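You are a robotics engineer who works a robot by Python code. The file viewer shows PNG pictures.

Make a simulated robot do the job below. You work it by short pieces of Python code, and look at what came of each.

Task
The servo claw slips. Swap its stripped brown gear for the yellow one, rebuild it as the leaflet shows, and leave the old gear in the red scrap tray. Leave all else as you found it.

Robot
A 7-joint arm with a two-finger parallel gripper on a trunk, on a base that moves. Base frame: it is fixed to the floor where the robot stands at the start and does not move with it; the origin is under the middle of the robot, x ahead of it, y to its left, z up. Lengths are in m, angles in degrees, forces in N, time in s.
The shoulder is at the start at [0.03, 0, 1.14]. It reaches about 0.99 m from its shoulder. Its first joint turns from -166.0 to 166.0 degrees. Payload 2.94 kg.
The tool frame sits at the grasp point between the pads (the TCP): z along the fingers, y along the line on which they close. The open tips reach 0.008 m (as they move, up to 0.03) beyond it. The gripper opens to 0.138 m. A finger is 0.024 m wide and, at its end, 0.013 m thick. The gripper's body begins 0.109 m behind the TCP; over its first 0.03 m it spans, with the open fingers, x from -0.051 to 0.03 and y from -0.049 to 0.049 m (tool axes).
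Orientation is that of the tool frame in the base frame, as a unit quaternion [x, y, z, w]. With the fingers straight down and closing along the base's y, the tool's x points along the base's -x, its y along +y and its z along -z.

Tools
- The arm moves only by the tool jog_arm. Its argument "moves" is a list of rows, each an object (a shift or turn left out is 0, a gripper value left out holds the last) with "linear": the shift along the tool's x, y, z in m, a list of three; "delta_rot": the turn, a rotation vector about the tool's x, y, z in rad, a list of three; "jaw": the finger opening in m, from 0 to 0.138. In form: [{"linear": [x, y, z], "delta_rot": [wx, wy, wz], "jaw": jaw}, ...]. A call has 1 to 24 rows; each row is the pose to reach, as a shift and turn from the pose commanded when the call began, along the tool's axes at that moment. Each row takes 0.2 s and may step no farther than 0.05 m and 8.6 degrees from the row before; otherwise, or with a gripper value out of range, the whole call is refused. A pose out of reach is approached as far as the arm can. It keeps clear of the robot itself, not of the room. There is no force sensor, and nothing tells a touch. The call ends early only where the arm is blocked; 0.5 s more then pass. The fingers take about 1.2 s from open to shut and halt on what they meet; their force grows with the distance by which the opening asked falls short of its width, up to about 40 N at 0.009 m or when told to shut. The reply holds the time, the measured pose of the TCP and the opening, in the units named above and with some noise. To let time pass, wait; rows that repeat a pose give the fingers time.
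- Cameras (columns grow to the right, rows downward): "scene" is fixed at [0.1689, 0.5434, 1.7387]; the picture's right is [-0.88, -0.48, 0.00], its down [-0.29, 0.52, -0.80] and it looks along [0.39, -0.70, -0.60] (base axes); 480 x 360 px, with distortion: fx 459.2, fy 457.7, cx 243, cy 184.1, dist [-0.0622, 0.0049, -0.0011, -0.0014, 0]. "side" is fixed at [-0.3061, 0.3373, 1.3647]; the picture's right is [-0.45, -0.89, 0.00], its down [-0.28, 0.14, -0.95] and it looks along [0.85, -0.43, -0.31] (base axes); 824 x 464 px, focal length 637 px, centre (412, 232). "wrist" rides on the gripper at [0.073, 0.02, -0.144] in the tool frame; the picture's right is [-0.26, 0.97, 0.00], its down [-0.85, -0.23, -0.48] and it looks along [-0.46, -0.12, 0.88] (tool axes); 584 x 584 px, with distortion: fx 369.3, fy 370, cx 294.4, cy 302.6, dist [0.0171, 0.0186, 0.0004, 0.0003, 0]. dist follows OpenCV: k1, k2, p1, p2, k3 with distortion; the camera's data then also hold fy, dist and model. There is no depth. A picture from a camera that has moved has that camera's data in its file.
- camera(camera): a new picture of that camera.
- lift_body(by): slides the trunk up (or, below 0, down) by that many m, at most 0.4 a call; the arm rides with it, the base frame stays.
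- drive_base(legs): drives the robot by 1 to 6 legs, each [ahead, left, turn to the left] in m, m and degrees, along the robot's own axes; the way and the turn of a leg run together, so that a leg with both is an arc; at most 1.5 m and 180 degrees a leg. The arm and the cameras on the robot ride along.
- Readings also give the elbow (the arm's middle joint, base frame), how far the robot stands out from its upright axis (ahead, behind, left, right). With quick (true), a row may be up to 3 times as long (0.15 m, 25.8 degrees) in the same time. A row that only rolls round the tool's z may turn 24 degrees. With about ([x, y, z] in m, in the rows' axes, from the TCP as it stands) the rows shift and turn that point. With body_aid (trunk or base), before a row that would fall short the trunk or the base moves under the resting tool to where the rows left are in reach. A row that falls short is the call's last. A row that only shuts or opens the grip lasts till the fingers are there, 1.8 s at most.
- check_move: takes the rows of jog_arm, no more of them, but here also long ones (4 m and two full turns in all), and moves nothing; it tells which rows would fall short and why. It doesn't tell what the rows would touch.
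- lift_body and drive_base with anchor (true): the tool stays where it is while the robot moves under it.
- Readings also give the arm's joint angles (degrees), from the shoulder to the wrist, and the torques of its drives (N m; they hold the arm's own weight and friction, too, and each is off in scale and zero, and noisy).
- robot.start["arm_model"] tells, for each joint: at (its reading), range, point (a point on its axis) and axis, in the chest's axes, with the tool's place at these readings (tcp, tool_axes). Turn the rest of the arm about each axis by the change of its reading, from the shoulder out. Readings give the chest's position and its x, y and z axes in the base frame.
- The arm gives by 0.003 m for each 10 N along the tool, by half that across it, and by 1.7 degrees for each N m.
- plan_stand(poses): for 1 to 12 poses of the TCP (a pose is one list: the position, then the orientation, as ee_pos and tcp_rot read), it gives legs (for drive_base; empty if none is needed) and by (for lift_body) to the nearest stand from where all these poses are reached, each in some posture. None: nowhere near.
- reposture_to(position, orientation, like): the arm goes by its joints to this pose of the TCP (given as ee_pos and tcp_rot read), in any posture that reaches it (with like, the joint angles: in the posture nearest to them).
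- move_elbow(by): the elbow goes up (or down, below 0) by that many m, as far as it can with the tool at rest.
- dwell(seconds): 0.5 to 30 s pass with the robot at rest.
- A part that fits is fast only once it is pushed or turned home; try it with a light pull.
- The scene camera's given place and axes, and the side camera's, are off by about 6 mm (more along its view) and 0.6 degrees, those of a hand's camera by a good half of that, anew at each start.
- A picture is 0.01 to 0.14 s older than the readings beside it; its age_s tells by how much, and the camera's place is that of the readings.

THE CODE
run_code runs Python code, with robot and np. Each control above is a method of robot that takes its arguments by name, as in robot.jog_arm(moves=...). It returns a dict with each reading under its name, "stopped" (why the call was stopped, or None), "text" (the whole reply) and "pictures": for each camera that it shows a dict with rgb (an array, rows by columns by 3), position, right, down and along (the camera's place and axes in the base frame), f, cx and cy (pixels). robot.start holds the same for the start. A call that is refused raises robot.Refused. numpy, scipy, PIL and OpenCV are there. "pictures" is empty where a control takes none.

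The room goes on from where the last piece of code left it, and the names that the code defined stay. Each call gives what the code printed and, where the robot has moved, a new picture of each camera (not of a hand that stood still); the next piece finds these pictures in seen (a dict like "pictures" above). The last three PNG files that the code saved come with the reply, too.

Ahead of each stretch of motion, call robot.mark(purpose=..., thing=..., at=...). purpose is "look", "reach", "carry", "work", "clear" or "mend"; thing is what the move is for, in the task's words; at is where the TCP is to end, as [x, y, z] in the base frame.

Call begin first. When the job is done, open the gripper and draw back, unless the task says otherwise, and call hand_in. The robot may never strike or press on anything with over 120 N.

Request:
begin()

```text
The code runs in /workdir/runs/start0.
time_s: 0.0
ee_pos: [0.3293, -0.3244, 1.0371]
tcp_rot: [0.001, 1.0, -0.001, 0.0]
width: 0.1379
joint angles: [53.8, 16.4, 7.6, 107.9, -2.6, 55.9, -45.1]
joint torques: [1.77, -13.53, 1.19, -4.85, -0.02, 0.34, 0.22]
elbow: [0.114, -0.1059, 1.4781]
trunk travel left (down, up): [-0.361, 0.093]
robot x, y, heading: [-0.0035, -0.0003, -0.1]
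stands out: [0.382, 0.283, 0.283, 0.418]
chest position: [0.0005, 0.0003, 1.1405]
chest axes: [[1.0, 0.0, 0.0], [0.0, 1.0, 0.0], [0.0, 0.0, 1.0]]
at 0 s; pictures: scene, wrist, side
```

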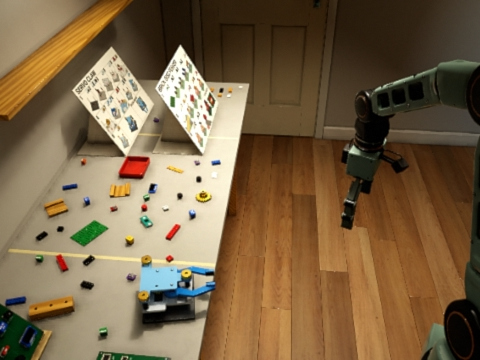

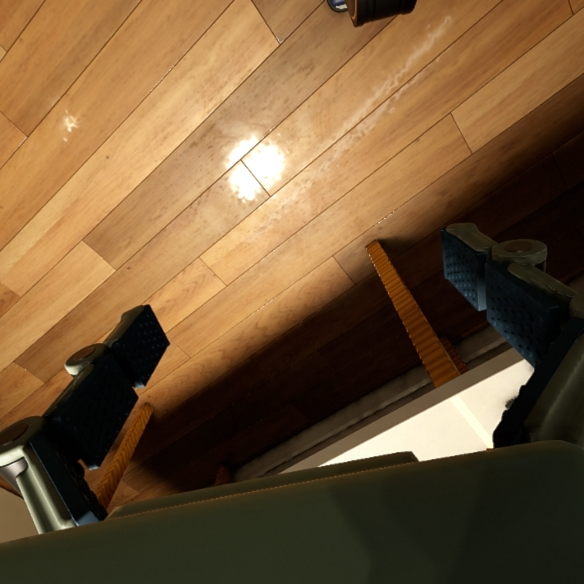

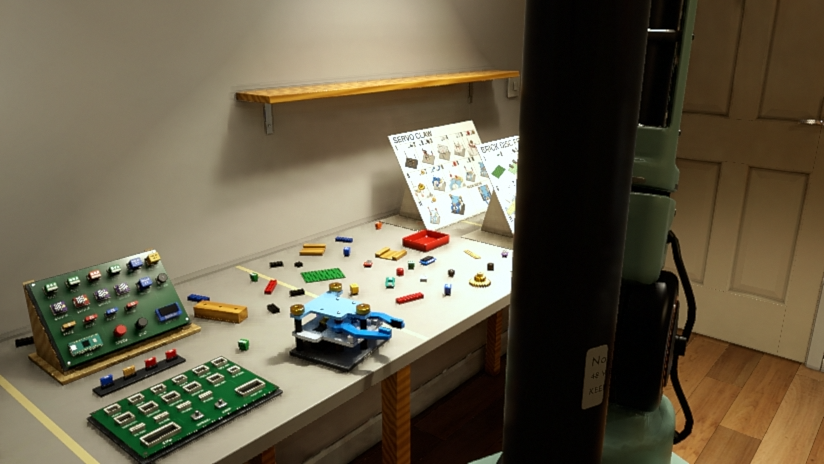

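```python
import numpy as np, cv2
from PIL import Image
print(robot.start.keys())
for k,v in robot.start['pictures'].items():
    print(k,{a:b for a,b in v.items() if a!='rgb'})
print(robot.start['arm_model'])
print(robot.start['text'])
def crop(rgb,x0,y0,x1,y1,s,name):
    im=Image.fromarray(rgb[y0:y1,x0:x1]).resize((int((x1-x0)*s),int((y1-y0)*s)),Image.BICUBIC); im.save(name)
P=robot.start['pictures']
crop(P['side']['rgb'],270,260,430,390,7,'a.png')
crop(P['side']['rgb'],370,110,530,260,7,'b.png')
crop(P['scene']['rgb'],110,230,240,340,8,'c.png')
```

```text
dict_keys(['stopped', 'text', 'time_s', 'ee_pos', 'tcp_rot', 'width', 'joint angles', 'joint torques', 'elbow', 'trunk travel left (down, up)', 'robot x, y, heading', 'stands out', 'chest position', 'chest axes', 'pictures', 'arm_model'])
scene {'position': array([0.1689, 0.5434, 1.7387]), 'right': array([-0.8765, -0.4815,  0.    ]), 'down': array([-0.2878,  0.5239, -0.8016]), 'along': array([ 0.386 , -0.7026, -0.5978]), 'f': 459.2, 'cx': 243.0, 'cy': 184.1, 'fy': 457.7, 'dist': array([-0.0622,  0.0049, -0.0011, -0.0014,  0.    ]), 'model': 'radial', 'age_s': 0.101}
wrist {'position': array([ 0.2578, -0.306 ,  1.1806]), 'right': array([ 2.628e-01,  9.649e-01, -2.000e-04]), 'down': array([ 0.849 , -0.2311,  0.4753]), 'along': array([ 0.4586, -0.1251, -0.8798]), 'f': 369.3, 'cx': 294.4, 'cy': 302.6, 'fy': 370.0, 'dist': array([0.0171, 0.0186, 0.0004, 0.0003, 0.    ]), 'model': 'radial', 'age_s': 0.087}
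side {'position': array([-0.3061,  0.3373,  1.3647]), 'right': array([-0.4525, -0.8918,  0.    ]), 'down': array([-0.2772,  0.1406, -0.9505]), 'along': array([ 0.8476, -0.43  , -0.3108]), 'f': 637.4, 'cx': 412.0, 'cy': 232.0, 'age_s': 0.095}
{'at': [53.81, 16.35, 7.55, 107.93, -2.56, 55.88, -45.11], 'range': [[-164.0, 164.0], [-84.0, 118.0], [-147.0, 147.0], [2.0, 147.0], [-164.0, 164.0], [-115.0, 115.0], [-172.0, 172.0]], 'point': [[0.03, 0.0, -0.14], [0.03, 0.0, 0.0], [0.048, -0.0246, 0.1036], [0.1127, -0.1054, 0.3359], [0.1906, -0.1858, 0.3013], [0.3296, -0.3254, 0.1678], [0.3296, -0.3254, 0.0978]], 'axis': [[0.0, 0.0, -1.0], [0.807, 0.5905, 0.0], [0.1663, -0.2273, 0.9595], [0.7255, 0.6872, 0.037], [0.5842, -0.5865, -0.561], [0.7085, 0.7057, 0.0], [0.0, 0.0, -1.0]], 'slides': [False, False, False, False, False, False, False], 'tcp': [0.3296, -0.3254, -0.1042], 'tool_axes': [[-1.0, 0.0001, 0.0], [0.0001, 1.0, 0.0], [0.0, 0.0, -1.0]]}
time_s: 0.0
ee_pos: [0.3293, -0.3244, 1.0371]
tcp_rot: [0.001, 1.0, -0.001, 0.0]
width: 0.1379
joint angles: [53.8, 16.4, 7.6, 107.9, -2.6, 55.9, -45.1]
joint torques: [1.77, -13.53, 1.19, -4.85, -0.02, 0.34, 0.22]
elbow: [0.114, -0.1059, 1.4781]
trunk travel left (down, up): [-0.361, 0.093]
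robot x, y, heading: [-0.0035, -0.0003, -0.1]
stands out: [0.382, 0.283, 0.283, 0.418]
chest position: [0.0005, 0.0003, 1.1405]
chest axes: [[1.0, 0.0, 0.0], [0.0, 1.0, 0.0], [0.0, 0.0, 1.0]]
at 0 s; pictures: a.png, b.png, c.png
```

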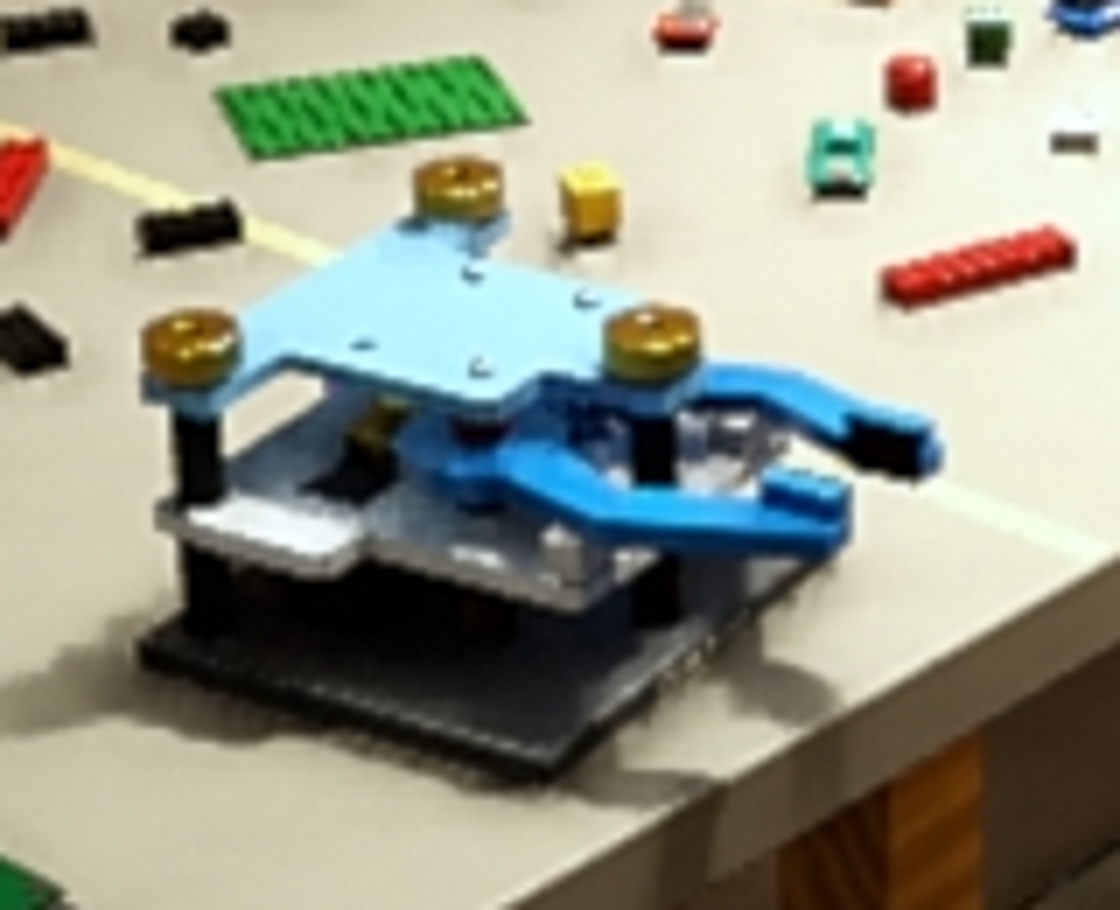

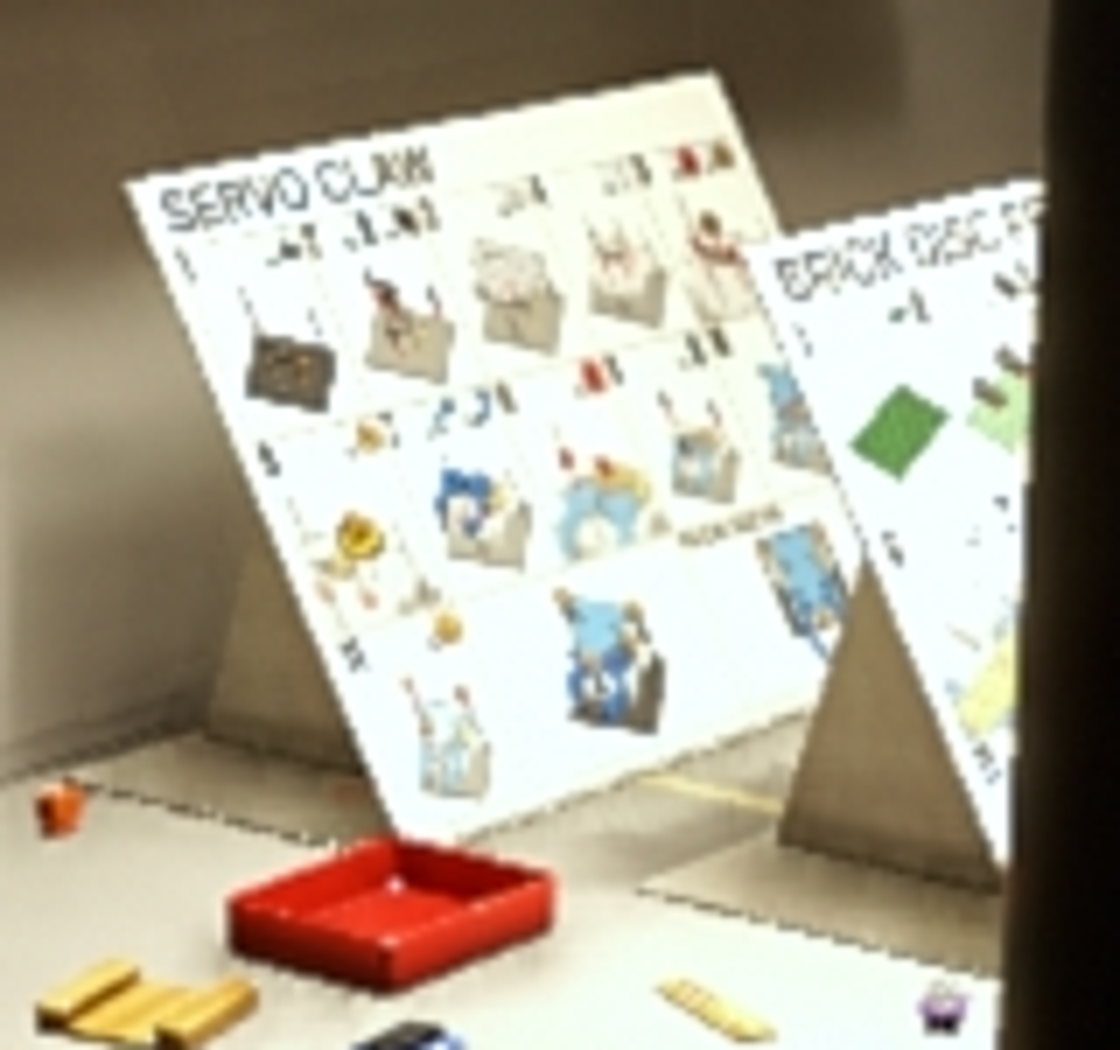

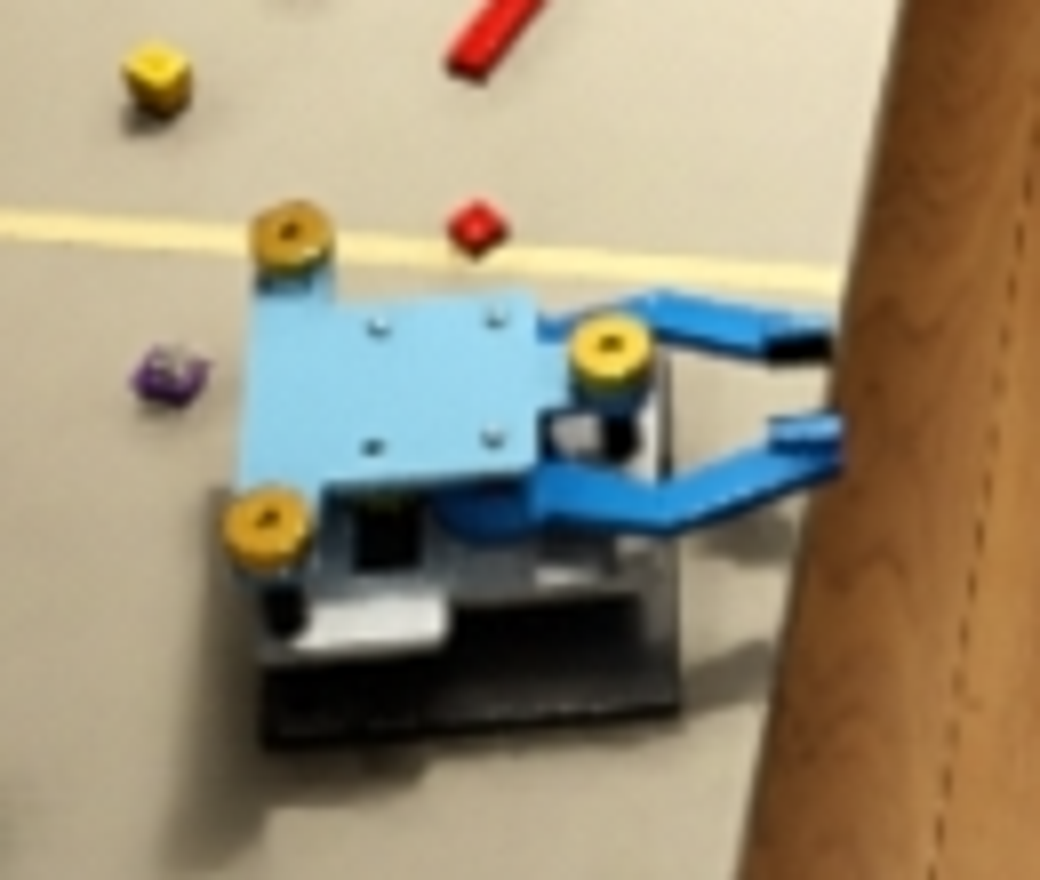

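```python
from scipy.spatial.transform import Rotation as Rot
def KD(c):
    K=np.array([[c['f'],0,c['cx']],[0,c.get('fy',c['f']),c['cy']],[0,0,1.]])
    return K,np.array(c.get('dist',np.zeros(5)),float)
def CR(c):
    R=np.array([c['right'],c['down'],c['along']],float).T
    u,s,vt=np.linalg.svd(R); return u@vt
def ray(c,uv):
    K,D=KD(c)
    n=cv2.undistortPoints(np.array([[uv]],float),K,D)[0,0]
    d=CR(c)@np.array([n[0],n[1],1.]); return np.array(c['position'],float),d/np.linalg.norm(d)
def onz(c,uv,z):
    o,d=ray(c,uv); return o+d*(z-o[2])/d[2]
def proj(c,X):
    X=np.atleast_2d(np.array(X,float)); K,D=KD(c)
    Y=(X-c['position'])@CR(c)
    return cv2.projectPoints(Y,np.zeros(3),np.zeros(3),K,D)[0][:,0]
def tri(obs):
    A=np.zeros((3,3));b=np.zeros(3)
    rs=[ray(c,uv) for c,uv in obs]
    for o,d in rs:
        M=np.eye(3)-np.outer(d,d);A+=M;b+=M@o
    X=np.linalg.solve(A,b)
    return X,[round(float(np.linalg.norm(np.cross(X-o,d))),4) for o,d in rs]
np.set_printoptions(precision=4,suppress=True,linewidth=160)
S=P['scene'];D=P['side']
def sa(x,y): return (270+x/7-.5,260+y/7-.5)
def sc(x,y): return (110+x/8-.5,230+y/8-.5)
for n,a,b in [('nutFL',(192,325),(267,517)),('nutFR',(458,170),(290,232)),('nutN',(652,318),(610,343)),('basecorner near-left',(545,765),(680,708)),('basecorner far-left',(140,645),(264,738)),('ycube',(590,180),(157,62))]:
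    print(n,tri([(D,sa(*a)),(S,sc(*b))]))
for n,a,b in [('ygear',(480,280),(203.5,196)),('tray',(425.5,238),(135,165)),('leafTL',(388,136),(73,90)),('leafTR',(472,120),(111,46)),('leafBL',(427,231),(127,156)),('leaf2TL',(477,145),(156,88)),('green',(323,274),(89,233))]:
    print(n,tri([(D,a),(S,b)]))
crop(P['scene']['rgb'],50,30,260,250,5,'a.png')
crop(P['side']['rgb'],220,200,520,340,4,'b.png')
```

```text
nutFL (array([0.7125, 0.0456, 0.8894]), [0.0055, 0.0055])
nutFR (array([ 0.78  , -0.0508,  0.8884]), [0.0052, 0.0052])
nutN (array([ 0.6636, -0.0603,  0.8894]), [0.0053, 0.0053])
basecorner near-left (array([ 0.6102, -0.0079,  0.8022]), [0.0061, 0.0061])
basecorner far-left (array([0.715 , 0.0632, 0.8018]), [0.0062, 0.0062])
ycube (array([ 0.9334, -0.1501,  0.8094]), [0.0061, 0.0061])
ygear (array([ 0.86  , -0.4377,  0.7947]), [0.0049, 0.0049])
tray (array([ 1.1648, -0.4566,  0.8058]), [0.007, 0.007])
leafTL (array([ 1.3887, -0.448 ,  1.0547]), [0.0055, 0.0055])
leafTR (array([ 1.5837, -0.858 ,  1.0488]), [0.0036, 0.0036])
leafBL (array([ 1.2402, -0.5007,  0.7969]), [0.0057, 0.0057])
leaf2TL (array([ 1.1437, -0.5993,  1.0547]), [0.0043, 0.0043])
green (array([ 1.0684, -0.1219,  0.7914]), [0.0035, 0.0035])
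at 0 s; pictures: a.png, b.png
```

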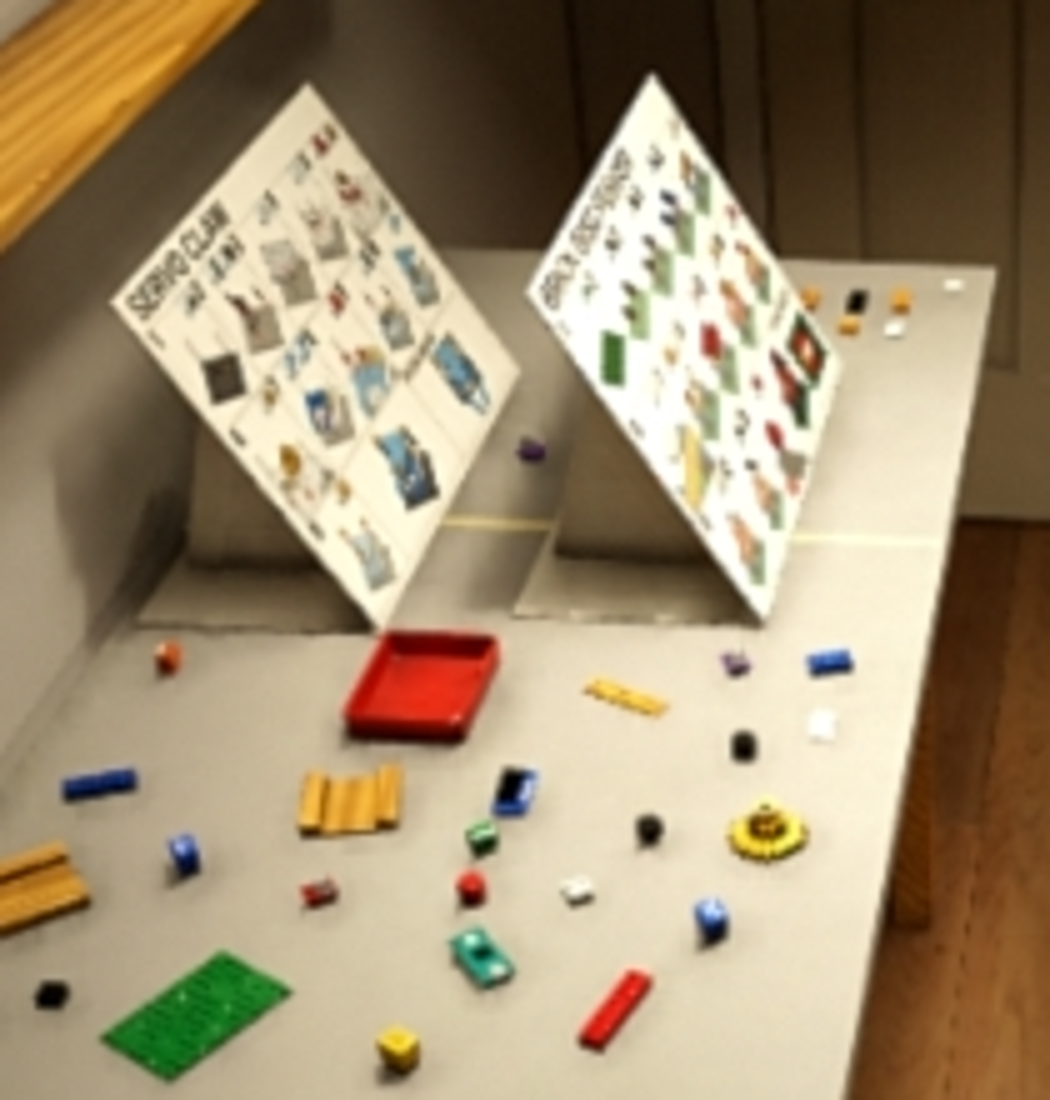

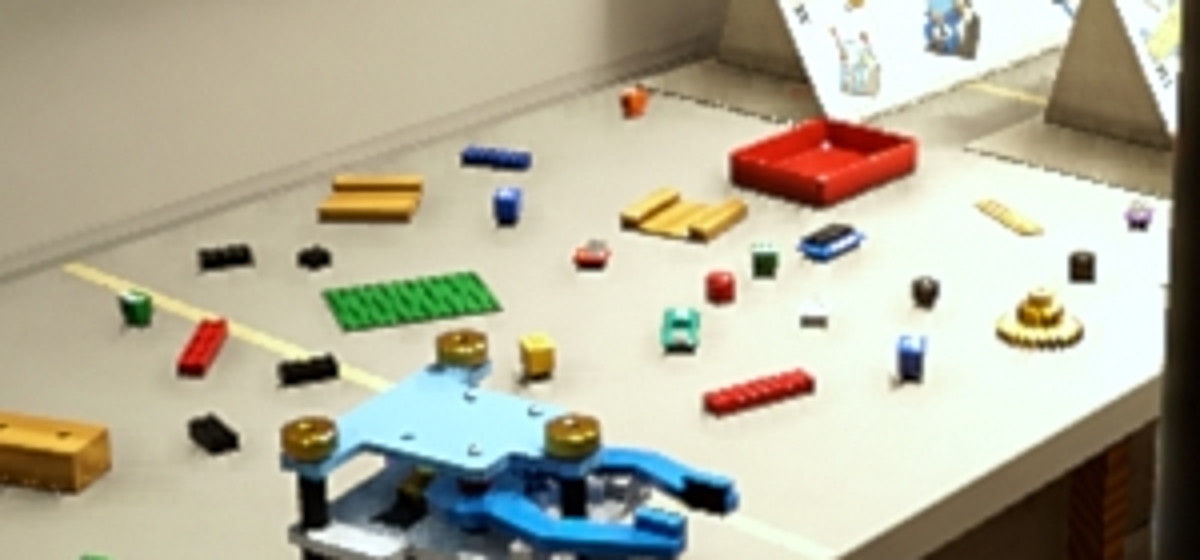

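```python
zt=0.79
e=[onz(S,p,zt) for p in [(199.5,358),(219,245),(249,84)]]
print(e)
e2=[onz(D,p,zt) for p in [(300,406),(430,340),(508,296)]]
print(e2)
v=e[2]-e[0]; v/=np.linalg.norm(v); u=np.array([-v[1],v[0],0]); print(u,v,np.degrees(np.arctan2(u[1],u[0])))
def uv(X): return np.array([X@u,X@v,X[2]])
for n,X in [('edge',e[0]),('edge',e[1]),('edge2',e2[1]),('claw',np.array([.72,-.02,.89])),('gear',np.array([.86,-.4377,.79])),('tray',np.array([1.165,-.457,.8])),('TL',np.array([1.3887,-.448,1.0547])),('TR',np.array([1.5837,-.858,1.049])),('BL',np.array([1.24,-.5,.797])),('2TL',np.array([1.1437,-.5993,1.0547])),('2BL',onz(S,(203,154),zt)),('2TR',onz(S,(180.5,45),1.054))]:
    print(n,uv(X))
print('shelf',tri([(D,(268,96)),(S,(8,112))]))
print('leg',onz(D,(497,372),0),uv(onz(D,(497,372),0)), uv(onz(S,(232,215),0)))
W=P['wrist']
print('legs from wrist',uv(onz(W,(374,243),0)),uv(onz(W,(148,406),0)))
crop(P['scene']['rgb'],0,0,480,360,2.5,'a.png')
```

```text
[array([0.5451, 0.0663, 0.79  ]), array([ 0.6987, -0.2747,  0.79  ]), array([ 1.1524, -1.3083,  0.79  ])]
[array([0.552 , 0.1005, 0.79  ]), array([ 0.6535, -0.1881,  0.79  ]), array([ 0.7572, -0.4411,  0.79  ])]
[0.9147 0.4041 0.    ] [ 0.4041 -0.9147  0.    ] 23.834460447559767
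edge [0.5254 0.1596 0.79  ]
edge [0.5281 0.5336 0.79  ]
edge2 [0.5217 0.4362 0.79  ]
claw [0.6505 0.3092 0.89  ]
gear [0.6098 0.7479 0.79  ]
tray [0.881  0.8888 0.8   ]
TL [1.0892 0.971  1.0547]
TR [1.1019 1.4248 1.049 ]
BL [0.9322 0.9584 0.797 ]
2TL [0.804  1.0104 1.0547]
2BL [0.6514 1.0164 0.79  ]
2TR [0.8032 1.4514 1.054 ]
shelf (array([ 1.1516, -0.043 ,  1.2139]), [0.0085, 0.0085])
leg [ 1.6019 -1.0235  0.    ] [1.0517 1.5835 0.    ] [0.6129 1.5884 0.    ]
legs from wrist [0.5994 0.4377 0.    ] [0.6019 1.5845 0.    ]
at 0 s; pictures: a.png
```

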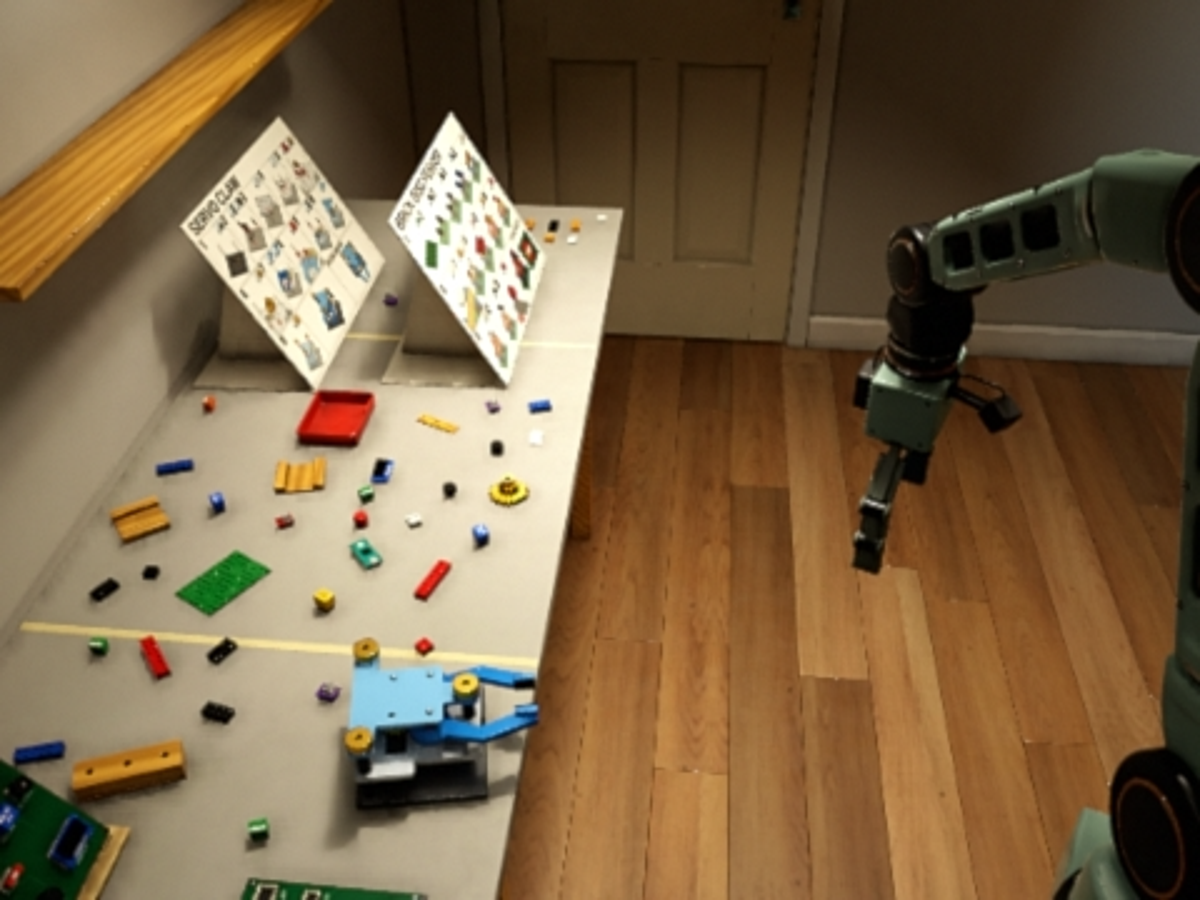

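```python
import time
rs=[robot.camera(camera='wrist') for i in range(12)]
print(rs[0]['text']); print(rs[0].keys())
E=np.array([r['ee_pos'] for r in rs]);Q=np.array([r['tcp_rot'] for r in rs])
print(E.mean(0),E.std(0)*1000,Q.mean(0),Q.std(0))
print(np.array([r['robot x, y, heading'] for r in rs]).std(0), [r['time_s'] for r in rs])
print(np.array([r['pictures']['wrist']['position'] for r in rs]).std(0)*1000)
print(np.array([r['joint angles'] for r in rs]).std(0),np.array([r['joint torques'] for r in rs]).std(0),np.array([r['width'] for r in rs]).std(0))
print(repr(rs[0]['ee_pos']),repr(rs[0]['tcp_rot']),repr(rs[0]['joint angles']))
def avgcam(name,n=8):
    rs=[robot.camera(camera=name) for i in range(n)]
    c=dict(rs[-1]['pictures'][name])
    c['rgb']=np.clip(np.mean([r['pictures'][name]['rgb'].astype(float) for r in rs],0)+.5,0,255).astype(np.uint8)
    for k in ['position','right','down','along']: c[k]=np.mean([r['pictures'][name][k] for r in rs],0)
    c['p']=np.mean([r['ee_pos'] for r in rs],0)
    c['R']=Rot.from_quat([r['tcp_rot'] for r in rs]).mean().as_matrix()
    c['w']=np.mean([r['width'] for r in rs])
    c['tq']=np.mean([r['joint torques'] for r in rs],0)
    c['q']=np.mean([r['joint angles'] for r in rs],0)
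    return c
S0=avgcam('scene');D0=avgcam('side');W0=avgcam('wrist')
crop(D0['rgb'],270,260,430,390,7,'a.png')
def XYZ(uu,vv,z): return uu*u+vv*v+np.array([0,0,z])
def Rdown(yaw):  # yaw 0: tool x = -base x
    return Rot.from_euler('z',yaw,degrees=True).as_matrix()@np.diag([-1.,1,-1])
def pose7(p,R): return list(p)+list(Rot.from_matrix(R).as_quat())
Rl=Rdown(23.8-20)@Rot.from_euler('y',-25,degrees=True).as_matrix()
print(Rl[:,2])
print(robot.plan_stand(poses=[pose7([.72,-.02,.86],Rdown(24)),pose7([.86,-.44,.80],Rdown(24)),pose7([1.165,-.457,.83],Rdown(24)),pose7(XYZ(.9,1.14,1.09),Rl)]))
```

```text
taken
dict_keys(['stopped', 'text', 'taken', 'pictures'])
Traceback (most recent call last):
  File "code4", line 5, in <module>
    E=np.array([r['ee_pos'] for r in rs]);Q=np.array([r['tcp_rot'] for r in rs])
                ~^^^^^^^^^^
KeyError: 'ee_pos'
at 0 s; pictures: none, as the robot has not moved
```

```python
print({k:v_ for k,v_ in rs[0].items() if k!='pictures'})
print({k:v_ for k,v_ in rs[0]['pictures']['wrist'].items() if k!='rgb'})
print(np.array([r['pictures']['wrist']['position'] for r in rs]))
print(np.array([r['pictures']['wrist']['along'] for r in rs]))
print(np.std([r['pictures']['wrist']['rgb'].astype(float) for r in rs],0).mean())
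def avgcam(name,n=8):
    rs=[robot.camera(camera=name) for i in range(n)]
    c=dict(rs[-1]['pictures'][name])
    c['rgb']=np.clip(np.mean([r['pictures'][name]['rgb'].astype(float) for r in rs],0)+.5,0,255).astype(np.uint8)
    for k in ['position','right','down','along']: c[k]=np.mean([r['pictures'][name][k] for r in rs],0)
    return c
t=time.time(); S0=avgcam('scene'); D0=avgcam('side'); W0=avgcam('wrist'); print(time.time()-t)
crop(D0['rgb'],270,260,430,390,7,'a.png')
def XYZ(uu,vv,z): return uu*u+vv*v+np.array([0,0,z])
def Rdown(yaw):  # yaw 0: tool x = -base x
    return Rot.from_euler('z',yaw,degrees=True).as_matrix()@np.diag([-1.,1,-1])
def pose7(p,R): return [float(a) for a in list(p)+list(Rot.from_matrix(R).as_quat())]
Rl=Rdown(23.8-5)@Rot.from_euler('y',-25,degrees=True).as_matrix()
print(Rl[:,2])
print(robot.plan_stand(poses=[pose7([.72,-.02,.86],Rdown(24)),pose7([.86,-.44,.80],Rdown(24)),pose7([1.165,-.457,.83],Rdown(24)),pose7(XYZ(.9,1.14,1.09),Rl)]))
```

```text
{'stopped': None, 'text': 'taken', 'taken': ''}
{'position': array([ 0.2578, -0.306 ,  1.1806]), 'right': array([ 0.2628,  0.9649, -0.0002]), 'down': array([ 0.849 , -0.2311,  0.4753]), 'along': array([ 0.4586, -0.1251, -0.8798]), 'f': 369.3, 'cx': 294.4, 'cy': 302.6, 'fy': 370.0, 'dist': array([0.0171, 0.0186, 0.0004, 0.0003, 0.    ]), 'model': 'radial', 'age_s': 0.087}
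[[ 0.2578 -0.306   1.1806]
 [ 0.2578 -0.306   1.1806]
 [ 0.2578 -0.306   1.1806]
 [ 0.2578 -0.306   1.1806]
 [ 0.2578 -0.306   1.1806]
 [ 0.2578 -0.306   1.1806]
 [ 0.2578 -0.306   1.1806]
 [ 0.2578 -0.306   1.1806]
 [ 0.2578 -0.306   1.1806]
 [ 0.2578 -0.306   1.1806]
 [ 0.2578 -0.306   1.1806]
 [ 0.2578 -0.306   1.1806]]
[[ 0.4586 -0.1251 -0.8798]
 [ 0.4586 -0.1251 -0.8798]
 [ 0.4586 -0.1251 -0.8798]
 [ 0.4586 -0.1251 -0.8798]
 [ 0.4586 -0.1251 -0.8798]
 [ 0.4586 -0.1251 -0.8798]
 [ 0.4586 -0.1251 -0.8798]
 [ 0.4586 -0.1251 -0.8798]
 [ 0.4586 -0.1251 -0.8798]
 [ 0.4586 -0.1251 -0.8798]
 [ 0.4586 -0.1251 -0.8798]
 [ 0.4586 -0.1251 -0.8798]]
4.200536941236693
6.815134525299072
[ 0.4001  0.1362 -0.9063]
{'stopped': None, 'text': 'legs: [[0.6, -0.6, 0.0]]\nby: 0.0', 'legs': [[0.6, -0.6, 0.0]], 'by': 0.0, 'pictures': {}}
at 0 s; pictures: scene, wrist, side, a.png
```

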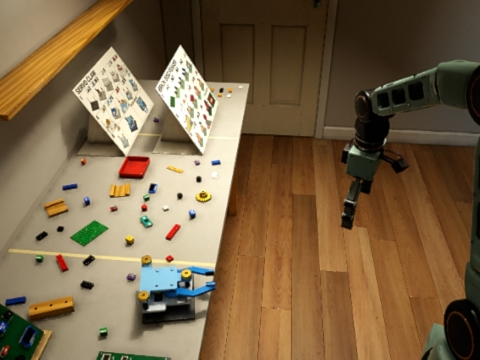

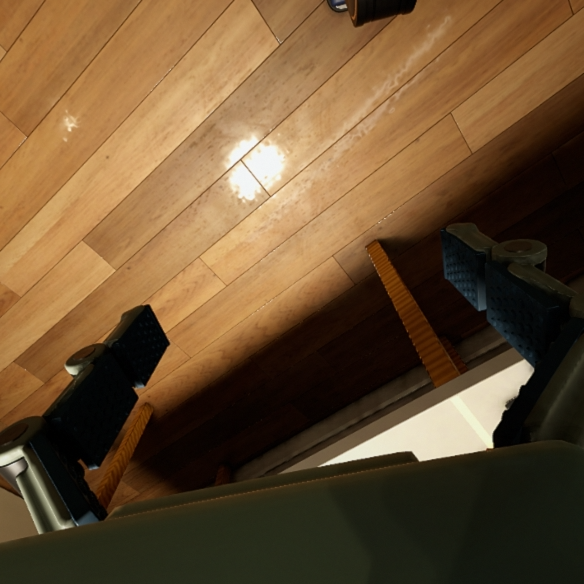

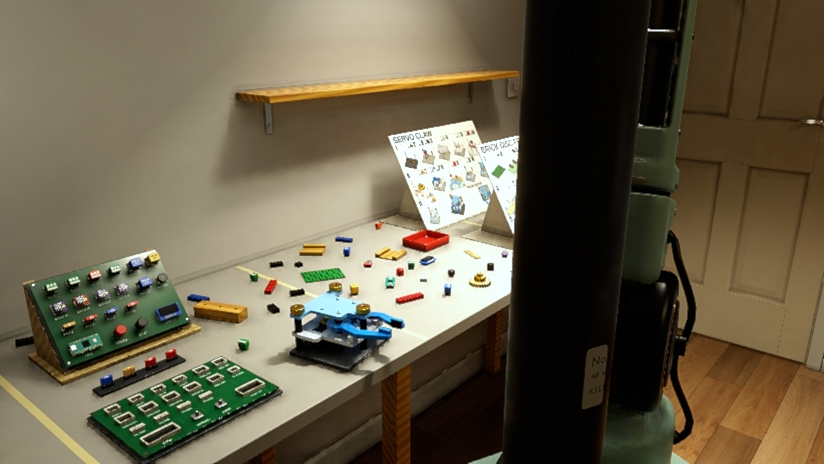

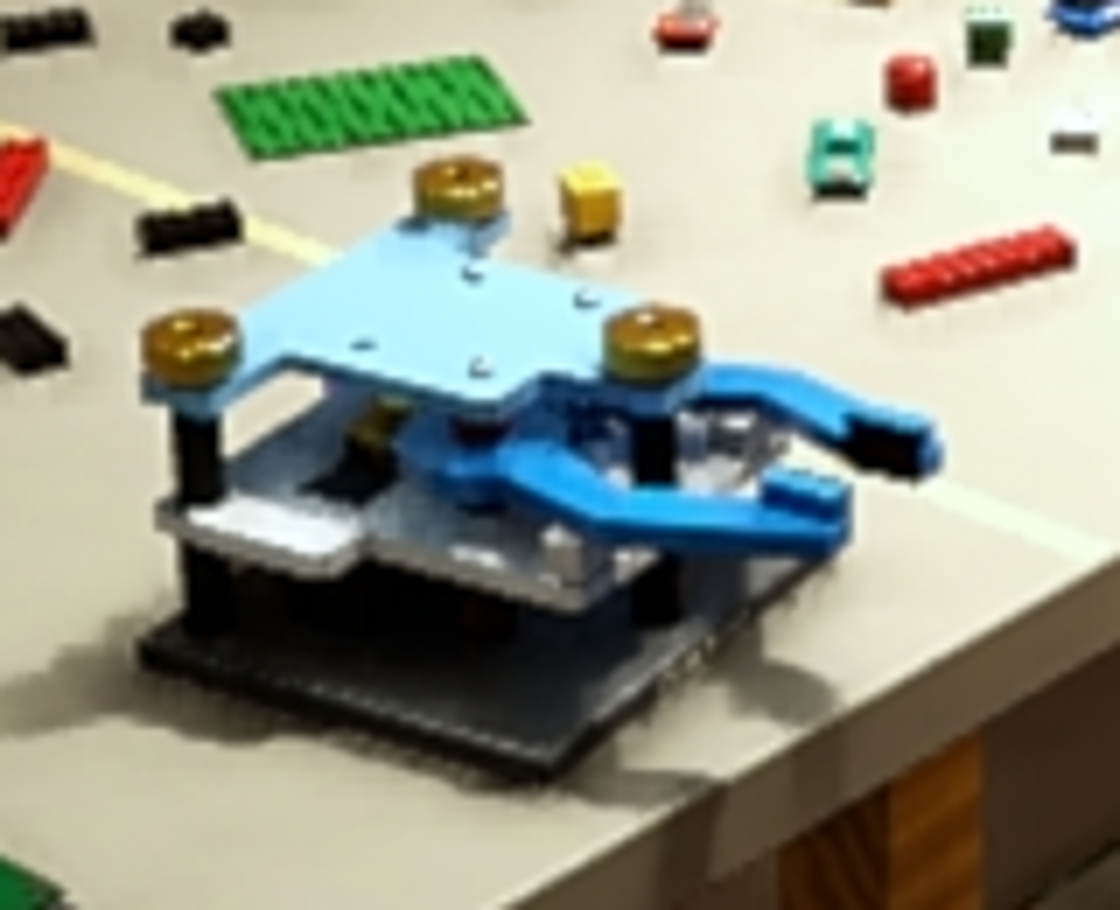

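```python
tgt=XYZ(.22,.70,0); th=np.radians(23.8)
R2=lambda a:np.array([[np.cos(a),-np.sin(a)],[np.sin(a),np.cos(a)]])
al=R2(-th/2)@tgt[:2]/(np.sin(th/2)/(th/2)); print(tgt,al)
robot.mark(purpose='look',thing='leaflet',at=[float(a) for a in XYZ(.55,1.02,1.037)])
r=robot.drive_base(legs=[[float(al[0]),float(al[1]),23.8]]); print(r['text'])
```

```text
[ 0.4841 -0.5514  0.    ] [ 0.3626 -0.644 ]
time_s: 6.1
ee_pos: [0.9081, -0.7236, 1.0356]
tcp_rot: [-0.201, 0.98, 0.0, 0.0]
width: 0.1379
joint angles: [53.8, 16.4, 7.6, 107.9, -2.6, 55.9, -45.1]
joint torques: [1.52, -14.41, 0.95, -4.91, 0.01, 0.2, 0.2]
elbow: [0.6254, -0.6093, 1.4755]
trunk travel left (down, up): [-0.361, 0.093]
robot x, y, heading: [0.4773, -0.5568, 23.4]
stands out: [0.381, 0.283, 0.283, 0.418]
chest position: [0.4778, -0.5554, 1.1411]
chest axes: [[0.9182, 0.3962, 0.0002], [-0.3962, 0.9182, -0.0002], [-0.0002, 0.0001, 1.0]]
at 6 s; pictures: scene, wrist, side
```

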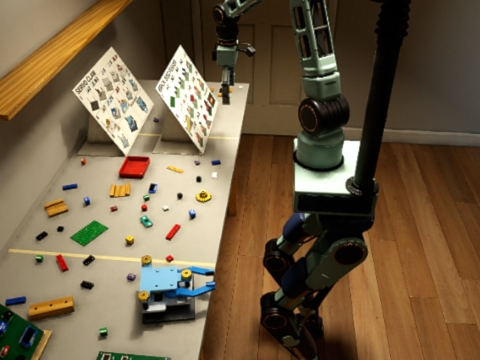

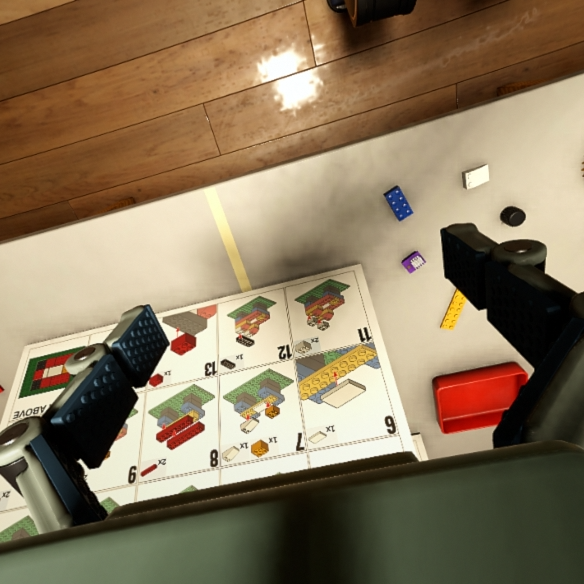

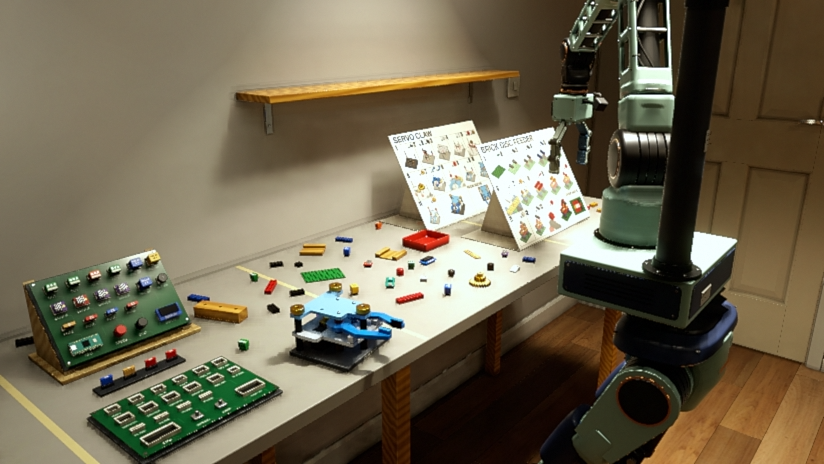

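```python
from scipy.spatial.transform import Slerp
W1=seen['wrist'];S1=seen['scene'];D1=seen['side']
print(W1['position'],W1['right'],W1['down'],W1['along'])
# nominal hand-eye
def rd(r): return np.array(r['ee_pos'],float),Rot.from_quat(r['tcp_rot']).as_matrix()
p_,R_=rd(robot.start); print(R_.T@(W0['position']-p_)); print(R_.T@CR(W0))
p_,R_=rd(r); print(R_.T@(W1['position']-p_)); print(R_.T@CR(W1))
print(r['ee_pos'],r['tcp_rot'])
HE_t=np.array([.0725,.0195,-.144]); HE_R=Rdown(0).T@CR(W0)
def fakecam(p,R):
    c=dict(W1); c['position']=p+R@HE_t; M=R@HE_R; c['right'],c['down'],c['along']=M.T; return c
cmd={'p':p_.copy(),'R':R_.copy(),'jaw':0.138}
LOG=[]
def mkrows(poses):
    rows=[]
    for p,R,j in poses:
        row={'linear':[float(a) for a in cmd['R'].T@(p-cmd['p'])],'delta_rot':[float(a) for a in Rot.from_matrix(cmd['R'].T@R).as_rotvec()]}
        if j is not None: row['jaw']=float(j)
        rows.append(row)
    return rows
def chk(poses):
    print(robot.check_move(moves=mkrows([(p,R,None) for p,R in poses]))['text'])
LC=[XYZ(1.089,.971,1.055),XYZ(1.10,1.425,1.05),XYZ(.94,1.42,.797),XYZ(.932,.96,.797)]
L2=[XYZ(.804,1.01,1.055),XYZ(.803,1.45,1.055)]
def Rt(yaw,tilt): return Rdown(yaw)@Rot.from_euler('y',-tilt,degrees=True).as_matrix()
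ims=[]
cands=[(XYZ(.92,1.13,1.10),Rt(23.8+5,25)),(XYZ(.93,1.15,1.12),Rt(23.8+5,28)),(XYZ(.92,1.08,1.08),Rt(23.8-10,30)),(XYZ(.93,1.17,1.09),Rt(23.8+10,25))]
for p,R in cands:
    c=fakecam(p,R); im=W1['rgb'].copy()
    cv2.polylines(im,[proj(c,LC).astype(np.int32)],True,(255,0,0),2); cv2.polylines(im,[proj(c,L2).astype(np.int32)],False,(0,255,0),2)
    ims.append(im); print(uv(c['position'])); chk([(p,R)])
Image.fromarray(np.vstack([np.hstack(ims[:2]),np.hstack(ims[2:])])).save('a.png')
```

```text
[ 0.8348 -0.734   1.1798] [-0.1416  0.9899 -0.0007] [0.8702 0.1247 0.4766] [ 0.4719  0.0669 -0.8791]
[ 0.0715  0.018  -0.1435]
[[-0.2608 -0.8494 -0.4588]
 [ 0.9654 -0.2303 -0.1224]
 [-0.0017 -0.4749  0.8801]]
[ 0.0715  0.0193 -0.1442]
[[-0.2596 -0.8491 -0.4601]
 [ 0.9657 -0.2279 -0.1243]
 [ 0.0007 -0.4766  0.8791]]
[0.9081, -0.7236, 1.0356] [-0.201, 0.98, 0.0, 0.0]
[0.7922 1.1215 1.1999]
would fall short: row 1 (row 1: the arm is stretched; short by 0.043 m and 3.0 degrees; no clear posture reaches the last pose from here; it does with the base 0.071 m ahead and -0.071 to the left; it does with the tool turned by [15.0, -26.0, 0.0] degrees about the base axes; with body_aid the robot looks for a place from which the rows are in reach)
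[0.7972 1.142  1.2131]
would fall short: row 1 (row 1: the arm is stretched; short by 0.065 m and 4.0 degrees; no clear posture reaches the last pose from here; it does with the base 0.2 m ahead and 0.0 to the left; it does with the tool turned by [-6.0, -28.0, -10.0] degrees about the base axes; with body_aid the robot looks for a place from which the rows are in reach)
[0.7907 1.0373 1.1685]
every row is in reach
[0.802  1.1727 1.1899]
would fall short: row 1 (row 1: the arm is stretched; short by 0.088 m and 5.0 degrees; no clear posture reaches the last pose from here; it does with the base 0.2 m ahead and 0.0 to the left; it does with the tool turned by [-4.0, -28.0, -9.0] degrees about the base axes; with body_aid the robot looks for a place from which the rows are in reach)
at 6 s; pictures: scene, wrist, side, a.png
```

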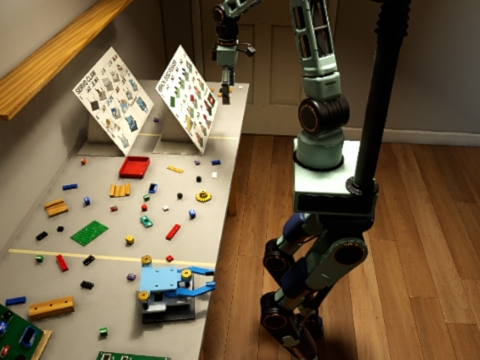

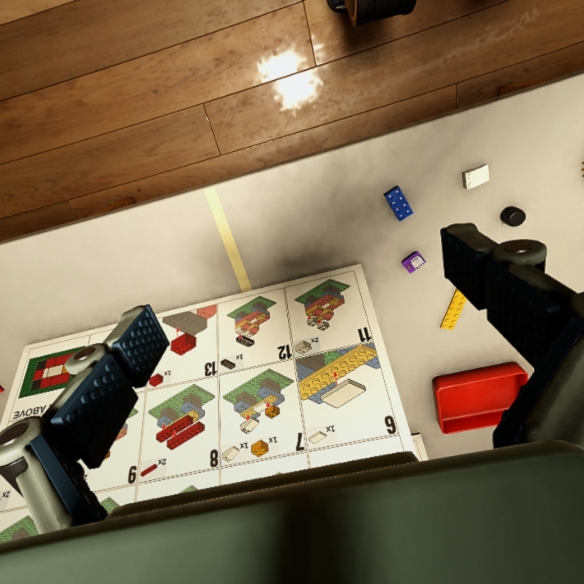

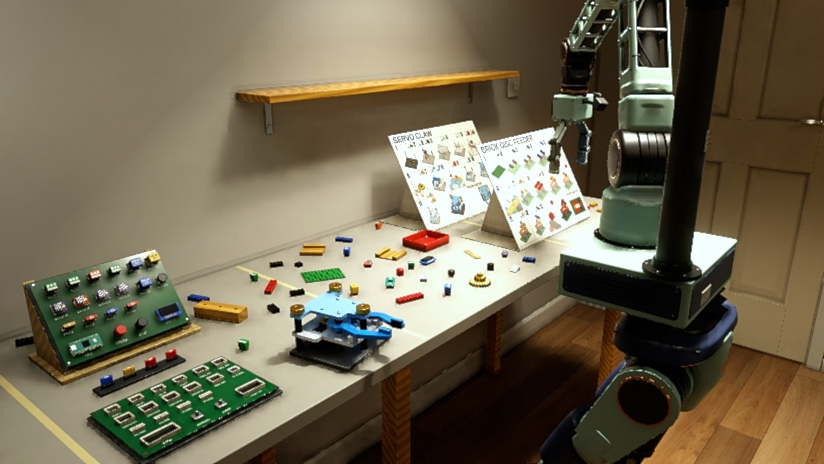

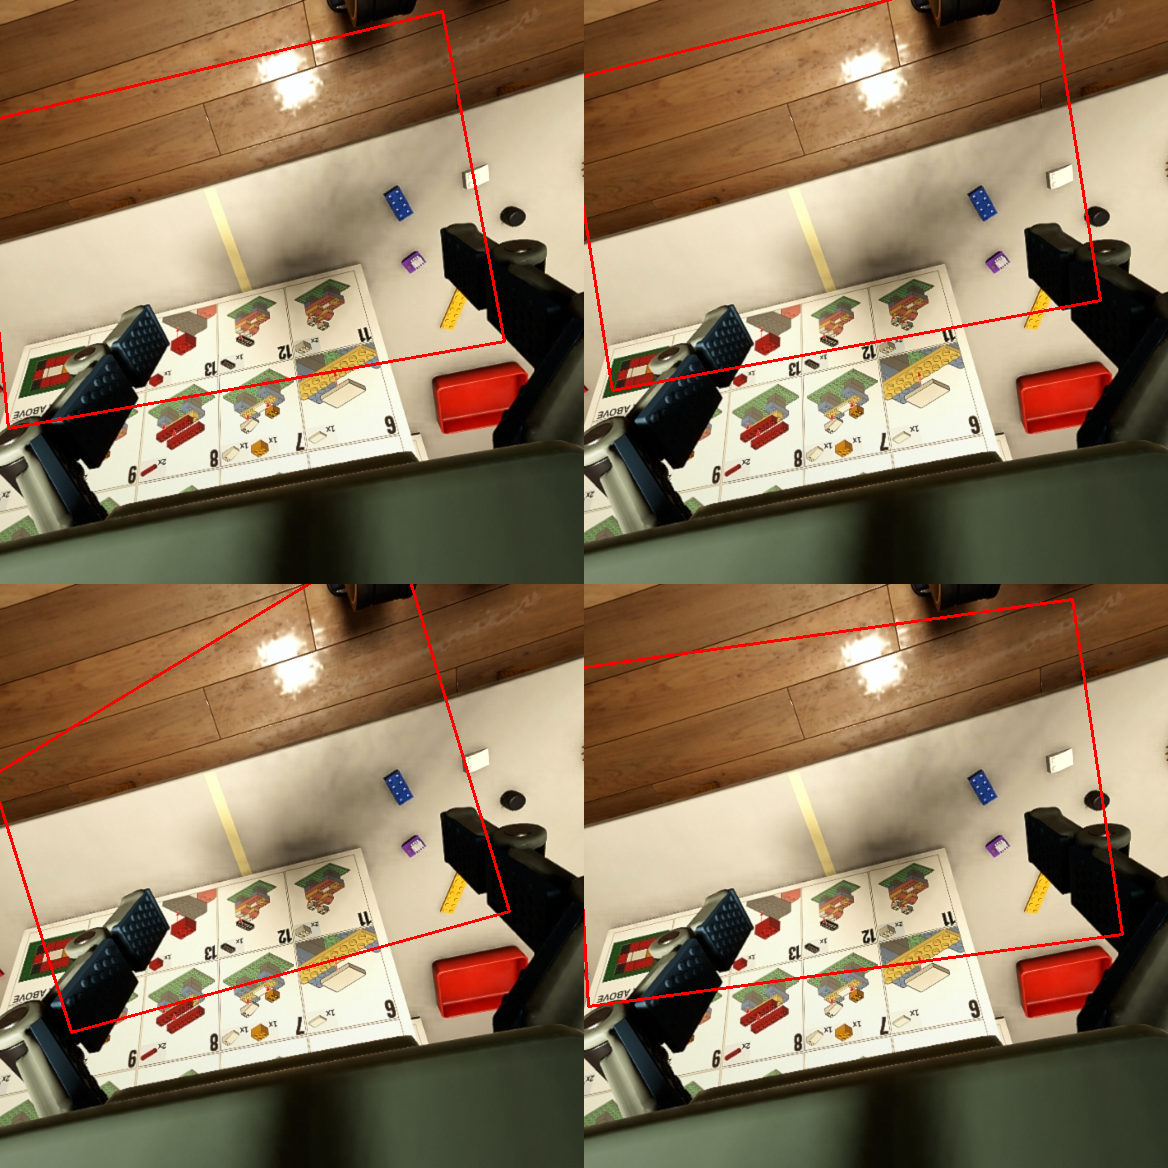

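```python
from scipy.optimize import differential_evolution
mask=np.zeros((584,584),np.uint8)
cv2.fillPoly(mask,[np.array([(0,425),(45,410),(65,355),(148,303),(172,342),(135,410),(95,470),(110,510),(410,450),(493,445),(520,365),(485,312),(440,275),(442,225),(545,240),(584,285),(584,584),(0,584)])],1)
dt=cv2.distanceTransform(np.pad(1-mask,1),cv2.DIST_L2,3)[1:-1,1:-1]
G=np.array([LC[0]+(LC[1]-LC[0])*a+(LC[3]-LC[0])*b for a in np.linspace(.03,.97,11) for b in np.linspace(.12,.97,7)])
sh=np.array(r['chest position'])+0.03*u
def mk(x): return XYZ(*x[:3]),Rt(23.8+x[3],x[4])@Rot.from_euler('z',x[5],degrees=True).as_matrix()
def cost(x):
    p,R=mk(x); c=fakecam(p,R); q=proj(c,G)
    out=(q<4).any(1)|(q>579).any(1); qi=np.clip(q,0,583).astype(int)
    bad=out|(dt[qi[:,1],qi[:,0]]<3)
    C=uv(c['position']); Gu=np.array([uv(g) for g in G]); t=(C[2]-1.06)/(C[2]-Gu[:,2]); X=C+(Gu-C)*t[:,None]
    bad|=(X[:,0]<.81)&(X[:,1]>1.0)
    area=cv2.contourArea(proj(c,LC).astype(np.float32))
    reach=np.linalg.norm(p-0.272*R[:,2]-sh)
    return bad.sum()*.02-np.sqrt(area)/400+50*max(0,reach-.695)+50*max(0,1.15-C[2])
res=differential_evolution(cost,[(.8,.94),(1.0,1.25),(1.08,1.2),(-50,10),(5,45),(-60,10)],seed=1,maxiter=40,popsize=12,polish=False)
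print(res.x,res.fun); pl,Rl=mk(res.x); c=fakecam(pl,Rl); print(uv(c['position']))
im=W1['rgb'].copy(); cv2.polylines(im,[proj(c,LC).astype(np.int32)],True,(255,0,0),2)
for q in proj(c,G): cv2.circle(im,tuple(int(a) for a in q),2,(0,0,255),-1)
Image.fromarray(im).save('a.png'); chk([(pl,Rl)])
```

```text
[  0.9396   1.2492   1.081  -49.6783  44.8569   9.6985] -4385058.648798292
[0.8666 1.1145 1.135 ]
code8:20: RuntimeWarning: invalid value encountered in cast
  im=W1['rgb'].copy(); cv2.polylines(im,[proj(c,LC).astype(np.int32)],True,(255,0,0),2)
every row is in reach
at 6 s; pictures: scene, wrist, side, a.png
```

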